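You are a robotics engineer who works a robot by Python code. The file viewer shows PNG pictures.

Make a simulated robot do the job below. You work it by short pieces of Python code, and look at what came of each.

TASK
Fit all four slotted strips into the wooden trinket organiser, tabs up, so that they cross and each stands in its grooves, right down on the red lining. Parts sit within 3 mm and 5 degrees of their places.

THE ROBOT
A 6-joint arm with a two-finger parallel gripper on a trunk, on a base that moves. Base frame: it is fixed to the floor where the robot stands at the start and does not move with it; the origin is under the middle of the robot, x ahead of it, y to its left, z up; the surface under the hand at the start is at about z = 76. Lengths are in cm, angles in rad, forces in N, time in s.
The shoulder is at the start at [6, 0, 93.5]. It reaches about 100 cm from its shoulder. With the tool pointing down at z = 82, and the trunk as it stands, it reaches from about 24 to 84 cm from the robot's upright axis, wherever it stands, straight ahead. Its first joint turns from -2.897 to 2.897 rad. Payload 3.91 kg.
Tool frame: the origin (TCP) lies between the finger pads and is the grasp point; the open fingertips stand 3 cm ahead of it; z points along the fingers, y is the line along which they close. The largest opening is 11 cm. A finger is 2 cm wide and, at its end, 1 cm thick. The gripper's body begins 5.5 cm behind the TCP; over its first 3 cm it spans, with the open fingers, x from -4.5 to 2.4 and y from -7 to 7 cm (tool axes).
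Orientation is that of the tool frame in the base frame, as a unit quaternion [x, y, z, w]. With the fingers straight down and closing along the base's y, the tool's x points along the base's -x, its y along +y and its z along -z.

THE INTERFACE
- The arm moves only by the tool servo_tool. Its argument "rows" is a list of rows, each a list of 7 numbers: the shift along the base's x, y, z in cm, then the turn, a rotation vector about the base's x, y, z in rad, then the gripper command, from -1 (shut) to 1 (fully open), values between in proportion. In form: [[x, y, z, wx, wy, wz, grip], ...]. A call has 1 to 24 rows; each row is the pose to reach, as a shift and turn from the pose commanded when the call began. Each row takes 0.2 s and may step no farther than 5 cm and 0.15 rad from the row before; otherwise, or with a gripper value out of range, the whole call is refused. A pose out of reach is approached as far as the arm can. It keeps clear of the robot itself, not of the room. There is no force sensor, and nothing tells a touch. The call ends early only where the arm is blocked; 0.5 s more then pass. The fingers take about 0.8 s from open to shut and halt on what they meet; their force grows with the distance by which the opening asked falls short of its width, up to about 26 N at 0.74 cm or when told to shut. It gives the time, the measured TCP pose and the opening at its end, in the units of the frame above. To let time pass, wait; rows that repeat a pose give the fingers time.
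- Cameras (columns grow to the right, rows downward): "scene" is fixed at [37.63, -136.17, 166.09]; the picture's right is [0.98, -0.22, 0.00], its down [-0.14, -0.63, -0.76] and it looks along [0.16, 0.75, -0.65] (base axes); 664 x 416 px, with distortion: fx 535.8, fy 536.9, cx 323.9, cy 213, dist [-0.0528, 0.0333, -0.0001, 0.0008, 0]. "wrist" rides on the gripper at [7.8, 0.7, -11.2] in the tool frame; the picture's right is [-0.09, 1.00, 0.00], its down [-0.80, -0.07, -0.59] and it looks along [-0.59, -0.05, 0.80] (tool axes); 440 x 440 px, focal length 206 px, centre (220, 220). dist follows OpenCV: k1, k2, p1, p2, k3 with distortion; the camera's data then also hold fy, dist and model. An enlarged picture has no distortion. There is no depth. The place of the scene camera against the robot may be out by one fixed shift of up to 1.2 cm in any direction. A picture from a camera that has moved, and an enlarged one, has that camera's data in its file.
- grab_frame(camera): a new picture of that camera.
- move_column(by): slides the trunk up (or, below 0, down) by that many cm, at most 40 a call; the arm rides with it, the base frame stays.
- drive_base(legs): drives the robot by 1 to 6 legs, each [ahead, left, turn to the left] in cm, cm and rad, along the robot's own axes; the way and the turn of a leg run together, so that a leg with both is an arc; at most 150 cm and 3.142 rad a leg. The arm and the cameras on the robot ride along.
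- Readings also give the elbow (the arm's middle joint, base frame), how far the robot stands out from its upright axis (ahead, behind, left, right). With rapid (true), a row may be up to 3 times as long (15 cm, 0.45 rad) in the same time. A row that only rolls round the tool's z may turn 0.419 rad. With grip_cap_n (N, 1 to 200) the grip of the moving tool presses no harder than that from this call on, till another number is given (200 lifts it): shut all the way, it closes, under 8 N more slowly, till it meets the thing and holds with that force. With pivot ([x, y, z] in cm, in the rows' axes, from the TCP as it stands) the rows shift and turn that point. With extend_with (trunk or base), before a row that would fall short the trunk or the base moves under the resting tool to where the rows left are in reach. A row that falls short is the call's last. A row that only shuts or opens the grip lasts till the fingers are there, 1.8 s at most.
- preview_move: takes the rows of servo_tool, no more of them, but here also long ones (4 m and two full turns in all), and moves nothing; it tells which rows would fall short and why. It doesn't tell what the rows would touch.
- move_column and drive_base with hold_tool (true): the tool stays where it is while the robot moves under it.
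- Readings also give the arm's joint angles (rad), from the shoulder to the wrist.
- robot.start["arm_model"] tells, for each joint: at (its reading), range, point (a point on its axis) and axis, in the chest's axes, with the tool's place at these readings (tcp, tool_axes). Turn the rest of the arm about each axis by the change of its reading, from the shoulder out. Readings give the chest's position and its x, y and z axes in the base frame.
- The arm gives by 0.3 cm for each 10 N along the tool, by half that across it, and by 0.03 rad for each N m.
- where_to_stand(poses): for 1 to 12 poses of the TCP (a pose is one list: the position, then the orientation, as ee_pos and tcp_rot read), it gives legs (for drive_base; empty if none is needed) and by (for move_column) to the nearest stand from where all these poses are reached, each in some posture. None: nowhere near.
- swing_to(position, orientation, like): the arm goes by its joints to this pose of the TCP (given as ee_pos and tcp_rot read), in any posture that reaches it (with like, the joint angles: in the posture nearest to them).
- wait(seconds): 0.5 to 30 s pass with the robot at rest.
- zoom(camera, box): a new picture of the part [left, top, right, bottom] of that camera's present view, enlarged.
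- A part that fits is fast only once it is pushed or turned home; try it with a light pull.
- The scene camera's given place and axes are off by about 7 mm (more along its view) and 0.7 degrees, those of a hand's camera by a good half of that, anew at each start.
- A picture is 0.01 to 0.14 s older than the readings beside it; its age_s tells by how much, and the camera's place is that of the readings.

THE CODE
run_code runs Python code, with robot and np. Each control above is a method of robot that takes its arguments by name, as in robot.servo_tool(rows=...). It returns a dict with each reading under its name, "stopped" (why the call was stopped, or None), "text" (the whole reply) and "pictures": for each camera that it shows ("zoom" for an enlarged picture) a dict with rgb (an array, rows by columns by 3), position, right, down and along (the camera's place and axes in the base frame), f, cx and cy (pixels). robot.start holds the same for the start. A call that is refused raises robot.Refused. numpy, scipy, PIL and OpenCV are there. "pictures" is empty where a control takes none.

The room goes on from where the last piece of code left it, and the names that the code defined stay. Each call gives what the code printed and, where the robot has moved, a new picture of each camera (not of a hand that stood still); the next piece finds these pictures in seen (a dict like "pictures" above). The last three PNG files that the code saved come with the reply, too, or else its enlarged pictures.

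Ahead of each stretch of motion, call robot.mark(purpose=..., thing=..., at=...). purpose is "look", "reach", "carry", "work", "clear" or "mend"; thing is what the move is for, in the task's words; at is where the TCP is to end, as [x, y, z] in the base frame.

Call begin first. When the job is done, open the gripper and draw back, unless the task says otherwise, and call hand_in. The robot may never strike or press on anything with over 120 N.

Request:
begin()

```text
The code runs in /workdir/runs/start0.
t: 0.0
ee_pos: [37.59, -25.3, 102.27]
tcp_rot: [0.0, 1.0, 0.0, 0.0]
opening: 10.98
joint angles: [0.511, 0.257, 0.0, 1.559, 0.0, 1.326, -0.511]
elbow: [11.19, -3.02, 136.51]
trunk travel left (down, up): [-35.0, 19.0]
robot x, y, heading: [0.13, -0.29, -0.002]
stands out: [45.7, 28.0, 28.0, 32.2]
chest position: [-0.07, -0.08, 93.38]
chest axes: [[1.0, 0.0, -0.0004], [0.0, 1.0, 0.0006], [0.0004, -0.0006, 1.0]]
at 0 s; pictures: scene, wrist
```

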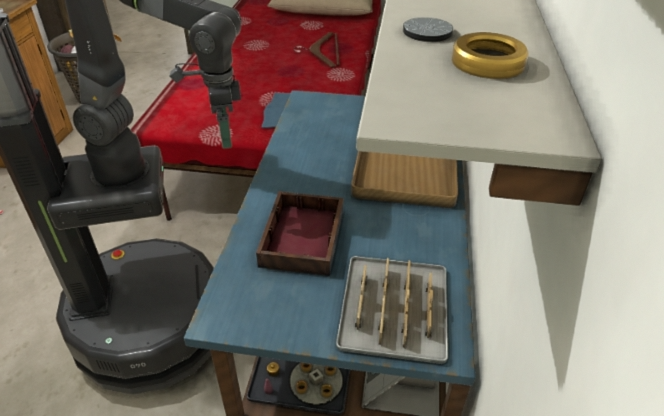

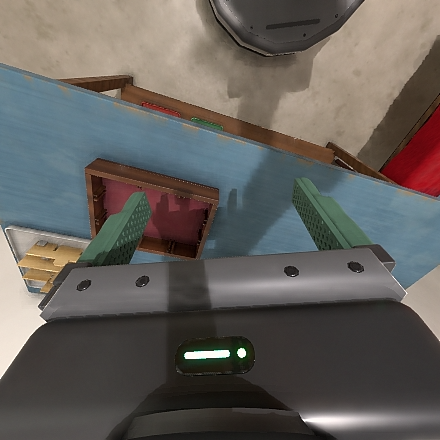

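```python
from PIL import Image
import cv2, json
print({k:(v if k!='pictures' else None) for k,v in robot.start.items()})
for k,p in robot.start['pictures'].items():
    print(k,{a:(b if a!='rgb' else b.shape) for a,b in p.items()})
z1=robot.zoom(camera='scene',box=[240,180,360,290])['pictures']['zoom']
z2=robot.zoom(camera='scene',box=[330,250,460,370])['pictures']['zoom']
z3=robot.zoom(camera='wrist',box=[75,140,235,280])['pictures']['zoom']
for z in (z1,z2,z3): print({a:(b if a!='rgb' else b.shape) for a,b in z.items()})
```

```text
{'stopped': None, 'text': 't: 0.0\nee_pos: [37.59, -25.3, 102.27]\ntcp_rot: [0.0, 1.0, 0.0, 0.0]\nopening: 10.98\njoint angles: [0.511, 0.257, 0.0, 1.559, 0.0, 1.326, -0.511]\nelbow: [11.19, -3.02, 136.51]\ntrunk travel left (down, up): [-35.0, 19.0]\nrobot x, y, heading: [0.13, -0.29, -0.002]\nstands out: [45.7, 28.0, 28.0, 32.2]\nchest position: [-0.07, -0.08, 93.38]\nchest axes: [[1.0, 0.0, -0.0004], [0.0, 1.0, 0.0006], [0.0004, -0.0006, 1.0]]', 't': 0.0, 'ee_pos': [37.59, -25.3, 102.27], 'tcp_rot': [0.0, 1.0, 0.0, 0.0], 'opening': 10.98, 'joint angles': [0.511, 0.257, 0.0, 1.559, 0.0, 1.326, -0.511], 'elbow': [11.19, -3.02, 136.51], 'trunk travel left (down, up)': [-35.0, 19.0], 'robot x, y, heading': [0.13, -0.29, -0.002], 'stands out': [45.7, 28.0, 28.0, 32.2], 'chest position': [-0.07, -0.08, 93.38], 'chest axes': [[1.0, 0.0, -0.0004], [0.0, 1.0, 0.0006], [0.0004, -0.0006, 1.0]], 'pictures': None, 'arm_model': {'at': [0.51208, 0.25674, 0.0, 1.55928, -0.00017, 1.32575, -0.51208], 'range': [[-2.86234, 2.86234], [-1.46608, 2.05949], [0.0, 0.0], [0.03491, 2.6529], [-2.86234, 2.86234], [-2.00713, 2.00713], [-3.00197, 3.00197]], 'point': [[5.97, 0.05, -17.99], [5.96, 0.06, 0.01], [8.81, -1.54, 12.49], [11.25, -2.89, 42.88], [19.93, -7.78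, 35.24], [37.45, -25.09, 29.32], [37.45, -25.1, 22.32]], 'axis': [[0.0004, -0.0006, -1.0], [0.4899, 0.8718, -0.0003], [0.0, 0.0, 0.0], [0.4899, 0.8718, -0.0003], [0.8458, -0.4754, -0.242], [0.4899, 0.8718, -0.0004], [0.0003, -0.0007, -1.0]], 'slides': [False, False, False, False, False, False, False], 'tcp': [37.46, -25.11, 8.82], 'tool_axes': [[-1.0, -0.0001, -0.0003], [-0.0001, 1.0, -0.0007], [0.0003, -0.0007, -1.0]]}}
scene {'position': array([  37.63, -136.17,  166.09]), 'right': array([ 0.9766, -0.2151,  0.    ]), 'down': array([-0.1389, -0.6305, -0.7637]), 'along': array([ 0.1643,  0.7458, -0.6456]), 'f': 535.8, 'cx': 323.9, 'cy': 213.0, 'fy': 536.9, 'dist': array([-0.0528,  0.0333, -0.0001,  0.0008,  0.    ]), 'model': 'radial', 'age_s': 0.065, 'rgb': (416, 664, 3)}
wrist {'position': array([ 29.61, -24.34, 113.32]), 'right': array([0.0876, 0.9961, 0.0011]), 'down': array([ 0.8019, -0.0712,  0.5932]), 'along': array([ 0.591 , -0.0511, -0.805 ]), 'f': 206.0, 'cx': 220.0, 'cy': 220.0, 'age_s': 0.029, 'rgb': (440, 440, 3)}
{'position': array([  37.63, -136.17,  166.09]), 'right': array([ 0.9766, -0.2151,  0.    ]), 'down': array([-0.1389, -0.6305, -0.7637]), 'along': array([ 0.1643,  0.7458, -0.6456]), 'f': 2020.6, 'cx': 422.5, 'cy': 124.4, 'age_s': 0.065, 'rgb': (415, 664, 3)}
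{'position': array([  37.63, -136.17,  166.09]), 'right': array([ 0.9766, -0.2151,  0.    ]), 'down': array([-0.1389, -0.6305, -0.7637]), 'along': array([ 0.1643,  0.7458, -0.6456]), 'f': 1840.7, 'cx': 86.2, 'cy': -127.1, 'age_s': 0.065, 'rgb': (415, 664, 3)}
{'position': array([ 29.61, -24.34, 113.32]), 'right': array([0.0876, 0.9961, 0.0011]), 'down': array([ 0.8019, -0.0712,  0.5932]), 'along': array([ 0.591 , -0.0511, -0.805 ]), 'f': 566.6, 'cx': 398.8, 'cy': 247.5, 'age_s': 0.029, 'rgb': (440, 440, 3)}
at 0 s; pictures: 002_zoom.png, 003_zoom.png, 004_zoom.png
```

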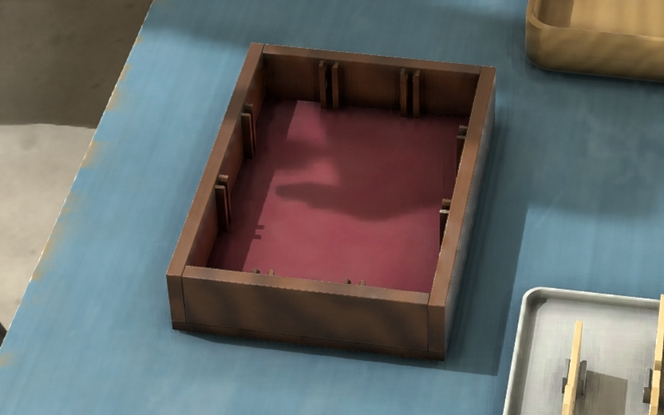

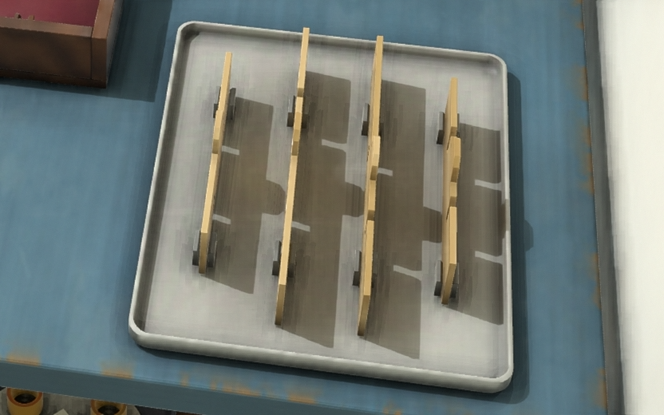

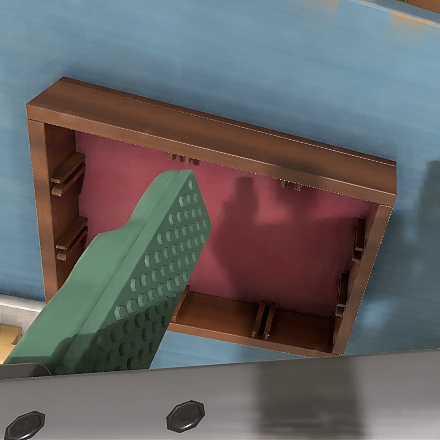

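```python
def save(p,name,s=1):
    im=Image.fromarray(p['rgb'] if isinstance(p,dict) else p)
    if s!=1: im=im.resize((int(im.width*s),int(im.height*s)),Image.BICUBIC)
    im.save(name)
za=robot.zoom(camera='scene',box=[345,255,400,355])['pictures']['zoom']
zb=robot.zoom(camera='scene',box=[395,255,450,355])['pictures']['zoom']
zc=robot.zoom(camera='wrist',box=[0,215,95,310])['pictures']['zoom']
save(za,'a.png',2);save(zb,'b.png',2);save(zc,'c.png',2)
for z in (za,zb,zc): print({a:(b if a!='rgb' else b.shape) for a,b in z.items() if a in('f','cx','cy','rgb')})
```

```text
{'f': 2215.0, 'cx': 130.5, 'cy': -173.4, 'rgb': (415, 664, 3)}
{'f': 2209.4, 'cx': -76.2, 'cy': -173.0, 'rgb': (415, 664, 3)}
{'f': 954.2, 'cx': 1018.9, 'cy': 23.2, 'rgb': (440, 440, 3)}
at 0 s; pictures: a.png, b.png, c.png
```

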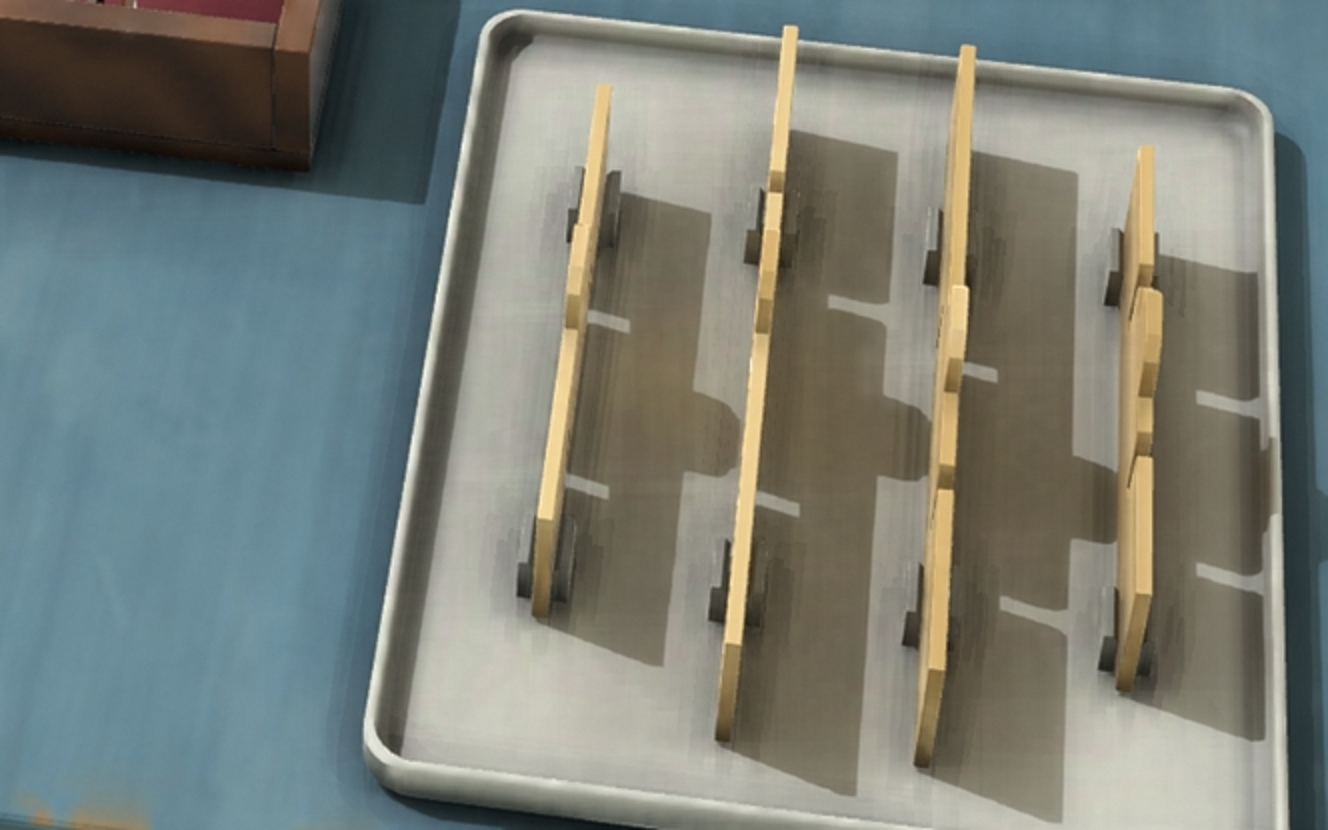

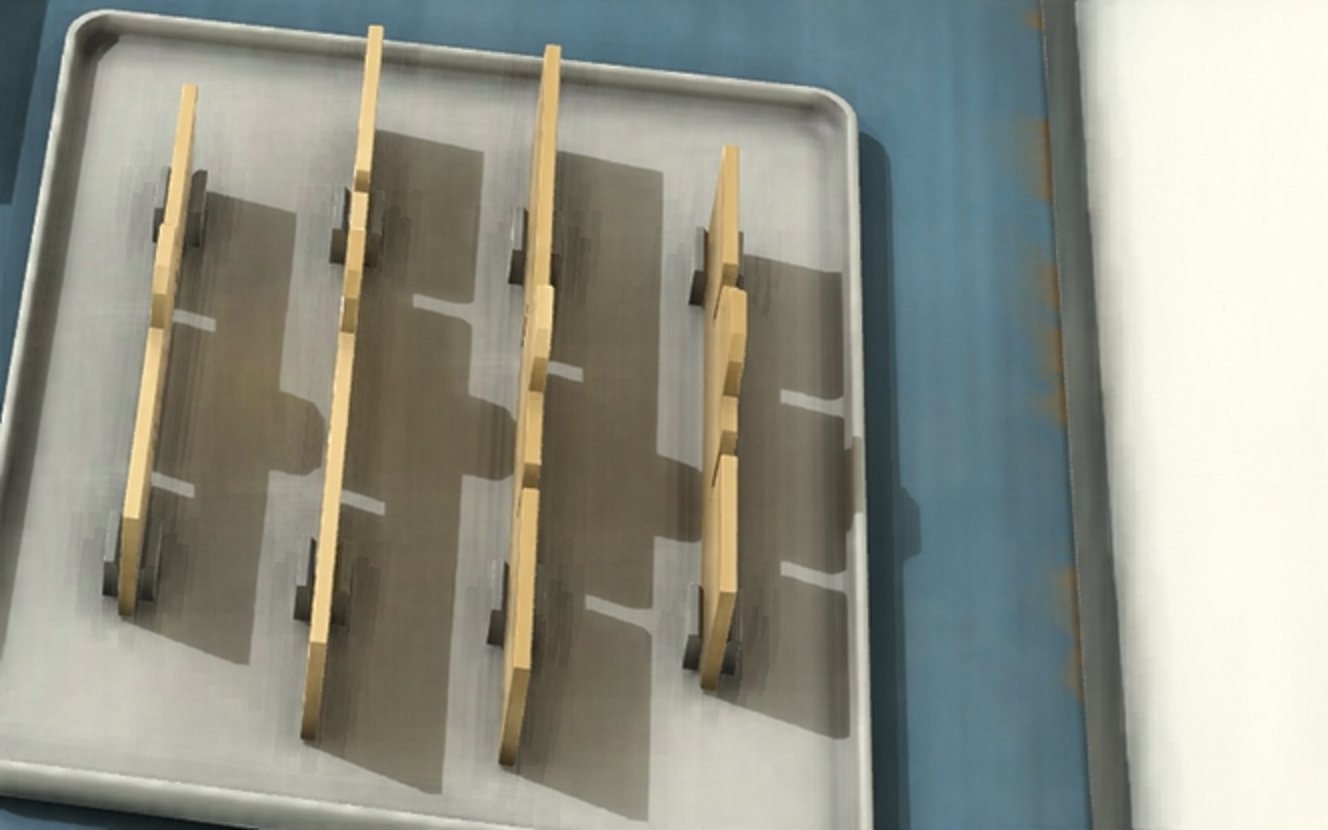

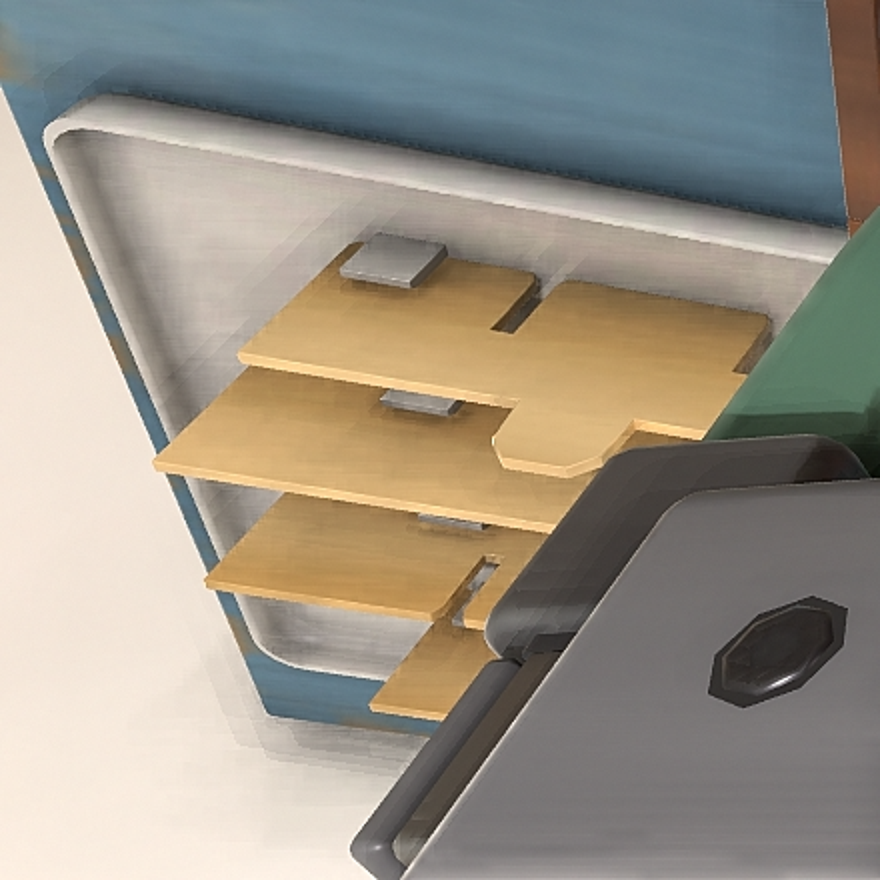

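```python
from scipy.spatial.transform import Rotation as Rot
from scipy.optimize import least_squares
np.set_printoptions(precision=3,suppress=True,linewidth=150)
def ray(p,u,v):
    if 'dist' in p:
        K=np.array([[p['f'],0,p['cx']],[0,p.get('fy',p['f']),p['cy']],[0,0,1]])
        x,y=cv2.undistortPoints(np.array([[[u,v]]],float),K,np.array(p['dist']))[0,0]
    else: x=(u-p['cx'])/p['f']; y=(v-p['cy'])/p['f']
    d=np.array(p['along'])+x*np.array(p['right'])+y*np.array(p['down'])
    return np.array(p['position'],float),d/np.linalg.norm(d)
def onz(p,u,v,z):
    o,d=ray(p,u,v); return o+d*(z-o[2])/d[2]
def proj(p,X):
    X=np.atleast_2d(X)-np.array(p['position'])
    z=X@np.array(p['along']); x=X@np.array(p['right'])/z; y=X@np.array(p['down'])/z
    return np.c_[p['cx']+p['f']*x,p['cy']+p['f']*y]
def tri(obs):
    A=np.zeros((3,3));b=np.zeros(3);rs=[]
    for p,u,v in obs:
        o,d=ray(p,u,v);M=np.eye(3)-np.outer(d,d);A+=M;b+=M@o;rs.append((o,M))
    X=np.linalg.solve(A,b)
    return X,[round(float(np.linalg.norm(M@(X-o))),2) for o,M in rs]
# box top corners
print(tri([(z1,166,274),(z3,27,104)]))
print(tri([(z1,251,43),(z3,396,194)]))
print(tri([(z1,496,67),(z3,342,355)]))
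print('bottom',tri([(z1,172,328),(z3,64,77)]))
for uv in [(166,274),(251,43),(496,67),(444,307)]: print(onz(z1,*uv,82.5))
print('strip tips')
print(tri([(za,545/2,518/2),(zc,240/2,357/2)]))
print(tri([(za,732/2,644/2),(zc,155/2,464/2)]))
print(tri([(za,936/2,669/2),(zc,207/2,584/2)]))
print(tri([(za,1143/2,592/2),(zc,371/2,708/2)]))
sc=robot.start['pictures']['scene']
print('table',[onz(sc,*uv,76) for uv in [(186,339),(474,380),(292,91)]])
```

```text
(array([ 41.105, -47.823,  80.626]), [0.19, 0.19])
(array([ 49.59 , -26.18 ,  80.286]), [0.2, 0.2])
(array([ 65.457, -32.197,  79.954]), [0.34, 0.34])
bottom (array([ 41.102, -47.803,  75.962]), [0.18, 0.18])
[ 41.207 -49.689  82.5  ]
[ 49.459 -28.839  82.5  ]
[ 64.931 -34.897  82.5  ]
[ 56.596 -55.865  82.5  ]
strip tips
(array([ 59.142, -70.608,  80.528]), [0.0, 0.0])
(array([ 62.51 , -75.175,  80.549]), [0.04, 0.04])
(array([ 67.023, -76.891,  80.589]), [0.09, 0.09])
(array([ 72.613, -75.811,  80.609]), [0.12, 0.12])
table [array([ 24.369, -64.991,  76.   ]), array([ 77.978, -86.559,  76.   ]), array([63.917, 36.215, 76.   ])]
at 0 s; pictures: none, as the robot has not moved
```

```python
th=np.radians(-21.7)
U=np.array([np.cos(th),np.sin(th),0]);V=np.array([-np.sin(th),np.cos(th),0]);Z=np.array([0,0,1.])
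def uv(X): X=np.array(X);return np.array([X@U,X@V,X[2]])
print('table',[uv(onz(sc,*q,75.7)) for q in [(186,339),(474,380),(292,91),(468,210)]])
def onu(p,u,v,uu):
    o,d=ray(p,u,v); return o+d*(uu-o@U)/(d@U)
for uw in (105,106,108):
    S=onu(sc,601,158,uw);print('shelf at wall',uv(S),'front corner',uv(onz(sc,357,138,S[2])),uv(onz(sc,386,0,S[2])))
for n,a,b,t in [('S1',(545,518),(605,86),(580,245)),('L2',(732,644),(790,27),(769,248)),('L3',(936,669),(968,46),(958,306)),('S4',(1143,592),(1146,147),(1152,310))]:
    A=onz(za,a[0]/2,a[1]/2,80.55);B=onz(za,b[0]/2,b[1]/2,80.55)
    print(n,uv(A),uv(B),'len',np.linalg.norm(B-A),'ang',np.degrees(np.arctan2(*(B-A)[[1,0]]))-90,'mid',(A+B)/2)
for q in [(166,274),(251,43),(496,67),(444,307)]: print(uv(onz(z1,*q,80.5)))
zs=robot.zoom(camera='scene',box=[255,188,350,240])['pictures']['zoom']
zt=robot.zoom(camera='scene',box=[250,225,345,280])['pictures']['zoom']
save(zs,'a.png',2);save(zt,'b.png',2)
save(sc,'c.png',2)
```

```text
table [array([ 46.543, -51.172,  75.7  ]), array([104.52 , -51.389,  75.7  ]), array([45.866, 57.847, 75.7  ]), array([105.403,   0.255,  75.7  ])]
shelf at wall [105.    -66.039 136.91 ] front corner [ 81.161 -66.423 136.91 ] [ 81.061 -24.499 136.91 ]
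shelf at wall [106.    -63.674 135.428] front corner [ 80.95  -64.077 135.428] [ 80.846 -20.024 135.428]
shelf at wall [108.    -58.943 132.464] front corner [ 80.529 -59.386 132.464] [ 80.414 -11.074 132.464]
S1 [ 81.058 -43.755  80.55 ] [ 81.001 -28.996  80.55 ] len 14.75898000300962 ang -21.47652004255839 mid [ 61.838 -63.758  80.55 ]
L2 [ 85.847 -46.772  80.55 ] [ 85.737 -25.965  80.55 ] len 20.807978648490792 ang -21.398802297079968 mid [ 66.265 -65.512  80.55 ]
L3 [ 90.642 -46.719  80.55 ] [ 90.544 -25.913  80.55 ] len 20.805883048088948 ang -21.431155492865344 mid [ 70.745 -67.239  80.55 ]
S4 [ 95.423 -43.664  80.55 ] [ 95.339 -28.921  80.55 ] len 14.743393460106425 ang -21.373756730294403 mid [ 75.203 -68.988  80.55 ]
[ 55.973 -28.978  80.5  ]
[55.931 -6.017 80.5  ]
[72.944 -5.923 80.5  ]
[ 72.952 -29.027  80.5  ]
at 0 s; pictures: a.png, b.png, c.png
```

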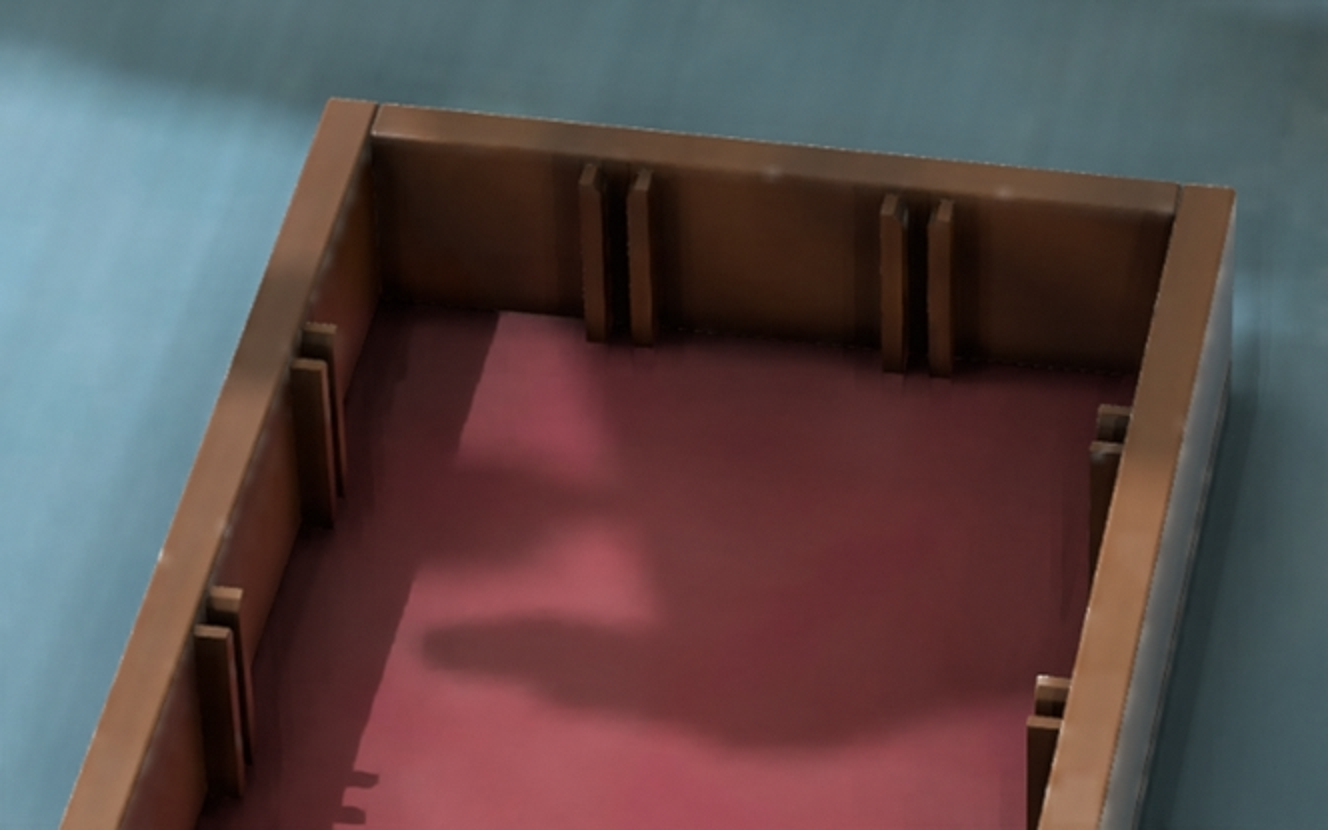

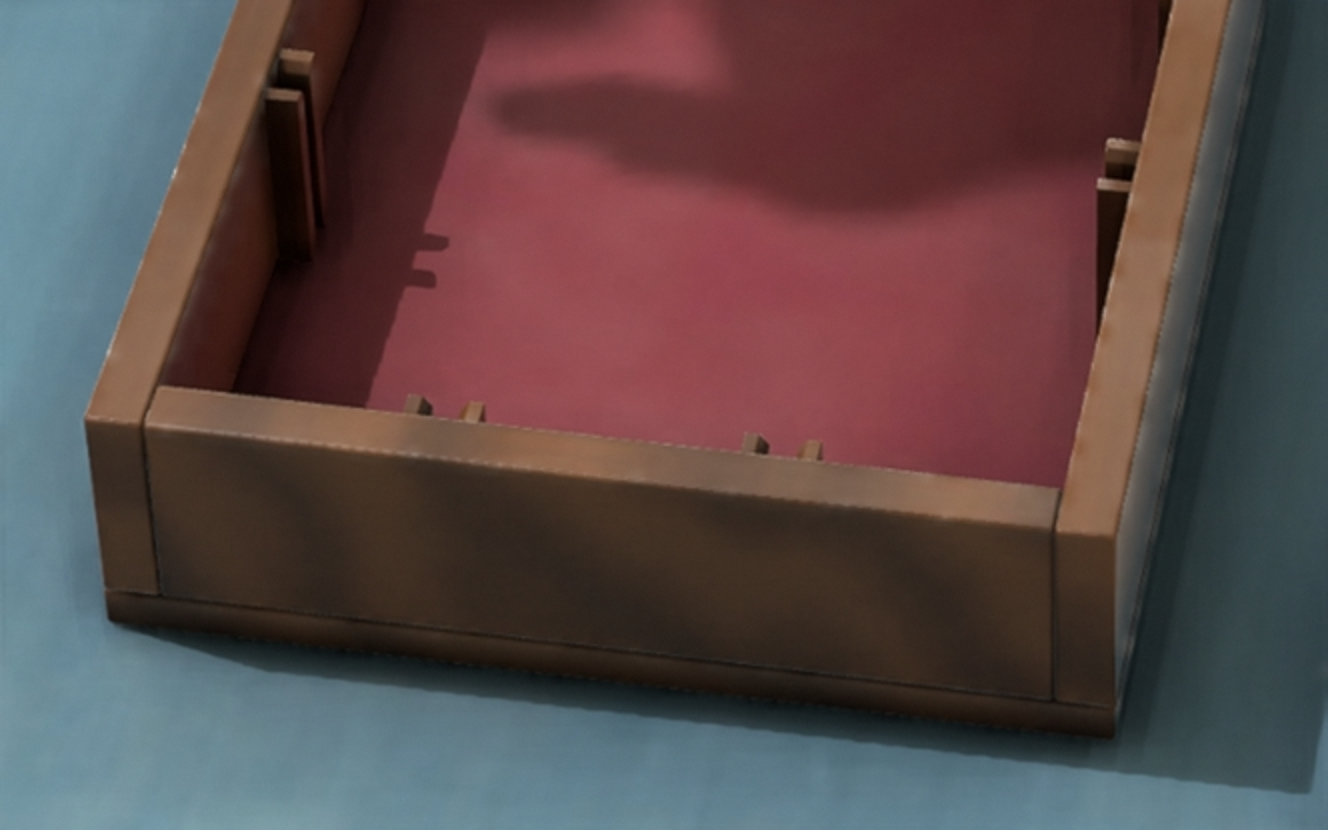

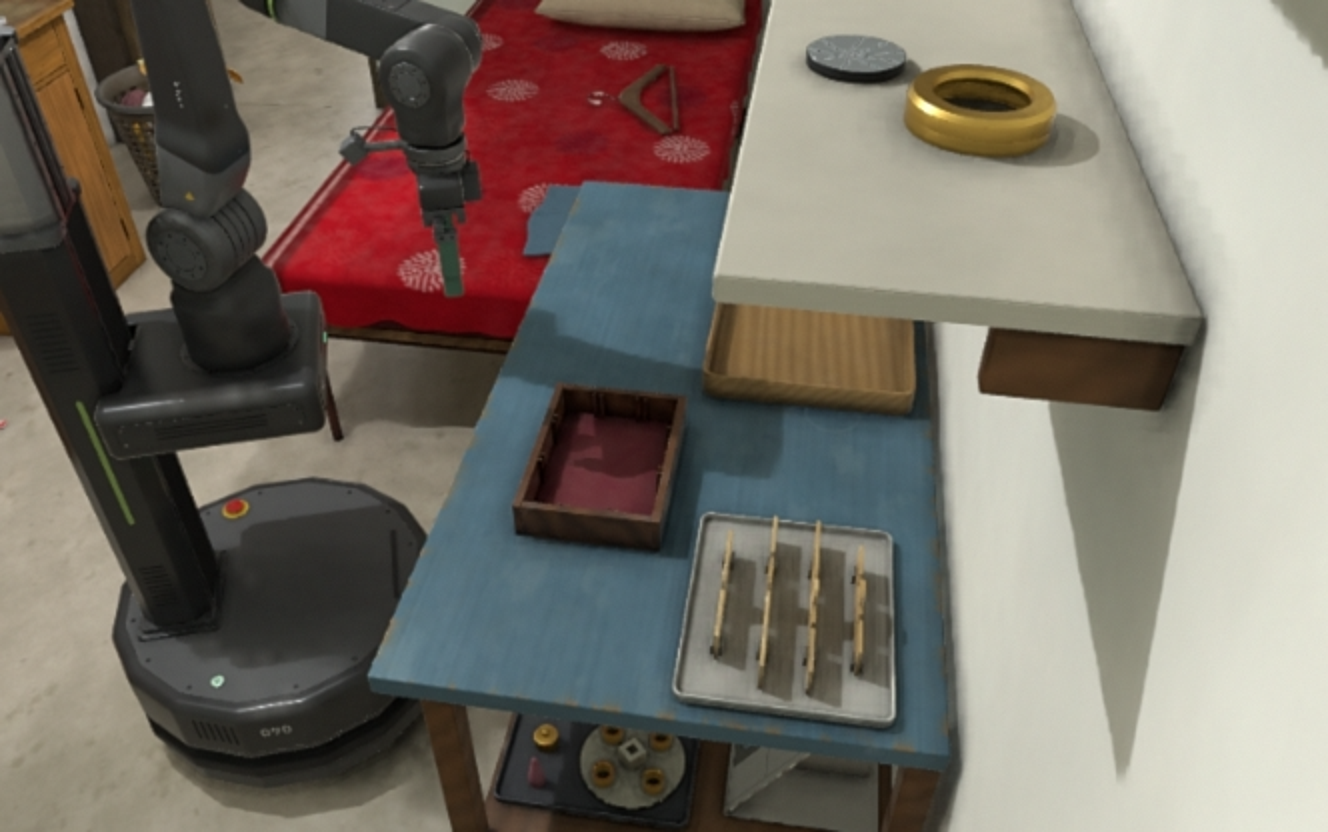

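```python
def mosaic(cam,box,scale=6):
    """stitch undistorted zooms into one sharp pinhole picture; box in the camera's own pixels"""
    W,H=(664,416) if cam=='scene' else (440,440)
    tw,th_=W/scale,H/scale
    l,t,r,b=box
    nx=max(1,int(np.ceil((r-l-tw)/(tw*0.9)))+1); ny=max(1,int(np.ceil((b-t-th_)/(th_*0.9)))+1)
    tiles=[]
    for y in (np.linspace(t,b-th_,ny) if ny>1 else [(t+b-th_)/2]):
        for x in (np.linspace(l,r-tw,nx) if nx>1 else [(l+r-tw)/2]):
            x=float(np.clip(x,0,W-tw));y=float(np.clip(y,0,H-th_))
            tiles.append(robot.zoom(camera=cam,box=[x,y,x+tw,y+th_])['pictures']['zoom'])
    f=float(np.mean([q['f'] for q in tiles]))
    x0=min(-q['cx']/q['f'] for q in tiles);x1=max((q['rgb'].shape[1]-q['cx'])/q['f'] for q in tiles)
    y0=min(-q['cy']/q['f'] for q in tiles);y1=max((q['rgb'].shape[0]-q['cy'])/q['f'] for q in tiles)
    cx,cy=-x0*f,-y0*f;w,h=int((x1-x0)*f),int((y1-y0)*f)
    acc=np.zeros((h,w,3),np.float32);wt=np.zeros((h,w),np.float32)
    for q in tiles:
        s=f/q['f'];M=np.array([[s,0,cx-s*q['cx']+0.5*s-0.5],[0,s,cy-s*q['cy']+0.5*s-0.5]])
        hh,ww=q['rgb'].shape[:2]
        m=np.minimum.outer(np.minimum(np.arange(hh),np.arange(hh)[::-1]),np.minimum(np.arange(ww),np.arange(ww)[::-1])).astype(np.float32)+0.01
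        m=np.minimum(m,25)
        mm=cv2.warpAffine(m,M,(w,h));acc+=cv2.warpAffine(q['rgb'].astype(np.float32),M,(w,h),flags=cv2.INTER_CUBIC,borderMode=cv2.BORDER_REPLICATE)*mm[...,None];wt+=mm
    out={k:tiles[0][k] for k in('position','right','down','along')}
    out.update(f=f,cx=cx-0.5,cy=cy-0.5,rgb=np.clip(acc/np.maximum(wt,1e-6)[...,None],0,255).astype(np.uint8),tiles=tiles)
    return out
W0=mosaic('wrist',[0,150,228,300])
S0=mosaic('scene',[250,186,455,368])
print(W0['rgb'].shape,S0['rgb'].shape,W0['f'],S0['f'],set(tuple(q['position']) for q in W0['tiles']))
save(W0,'a.png');save(S0,'b.png')
def quat(psi):
    # psi: direction of the tool's +x (hand camera side), as angle from base +x
    x=np.array([np.cos(psi),np.sin(psi),0]);z=np.array([0,0,-1.]);return Rot.from_matrix(np.c_[x,np.cross(z,x),z]).as_quat()
poses=[list(map(float,list(95.4*U-36.3*V+z*Z)+list(quat(th+np.pi/2)))) for z in(82,92)]+[list(map(float,list(64.5*U-17.5*V+z*Z)+list(quat(th+np.pi)))) for z in(82,92)]
print(robot.where_to_stand(poses=poses)['text'])
w0=robot.start['pictures']['wrist']
for z in (15,25,35,45): print(z,uv(onz(w0,125,86,z)),uv(onz(w0,330,150,z)))
```

```text
(899, 1368, 3) (1089, 1232, 3) 1236.1333333333334 3192.5499999999997 {(np.float64(29.61), np.float64(-24.34), np.float64(113.32))}
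legs: [[7.5, -37.5, 0.0]]
by: 10.0
15 [ 52.896 -46.373  15.   ] [51.433 47.391 15.   ]
25 [ 51.23  -42.843  25.   ] [49.916 41.385 25.   ]
35 [ 49.563 -39.313  35.   ] [48.398 35.378 35.   ]
45 [ 47.897 -35.783  45.   ] [46.88  29.371 45.   ]
at 0 s; pictures: scene, wrist, a.png, b.png
```

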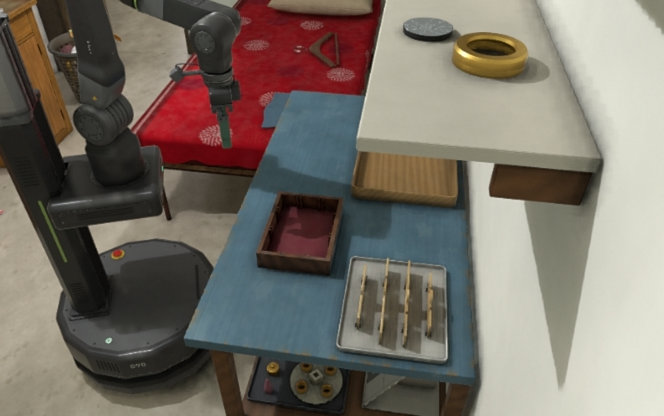

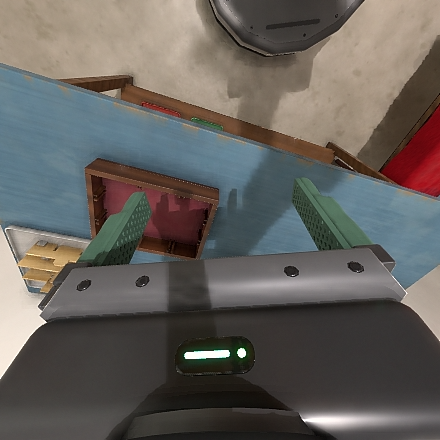

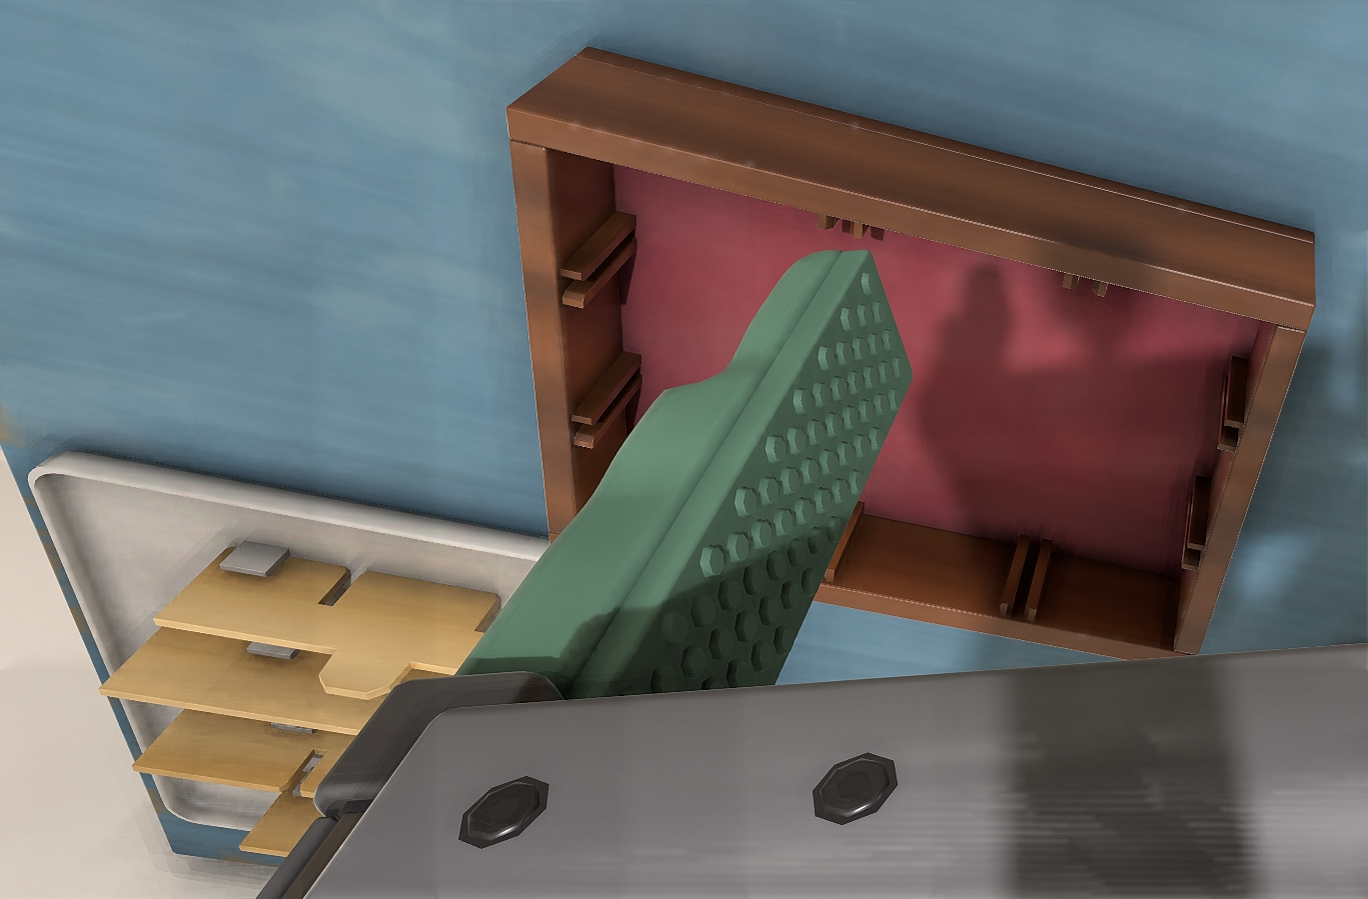

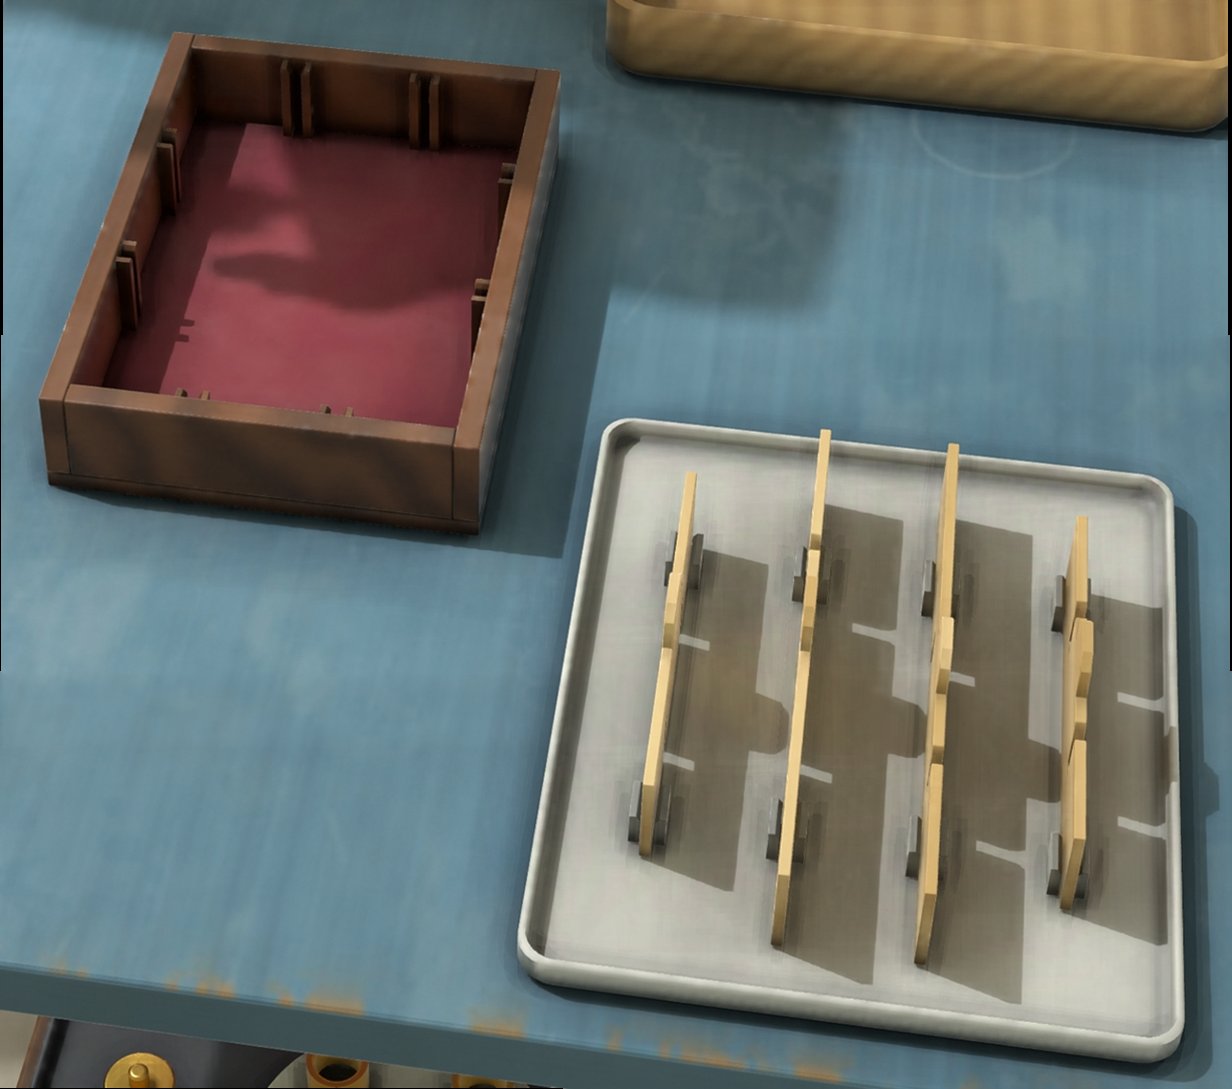

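```python
from PIL import ImageDraw
def crop(p,box,s=3,gamma=1.0):
    l,t,r,b=[int(x) for x in box]
    im=Image.fromarray(p['rgb']).crop((l,t,r,b)).resize((int((r-l)*s),int((b-t)*s)),Image.BICUBIC)
    a=np.array(im)
    if gamma!=1: a=(255*(a/255.)**gamma).astype(np.uint8)
    q={k:p[k] for k in('position','right','down','along')}
    q.update(f=p['f']*s,cx=(p['cx']-l+0.5)*s-0.5,cy=(p['cy']-t+0.5)*s-0.5,rgb=a);return q
c1=crop(W0,(490,130,730,470),3,0.7);c2=crop(W0,(960,240,1330,670),2.5,0.7);c3=crop(S0,(20,20,580,550),2,0.7)
save(c1,'a.png');save(c2,'b.png');save(c3,'c.png')
```

```text
at 0 s; pictures: a.png, b.png, c.png
```

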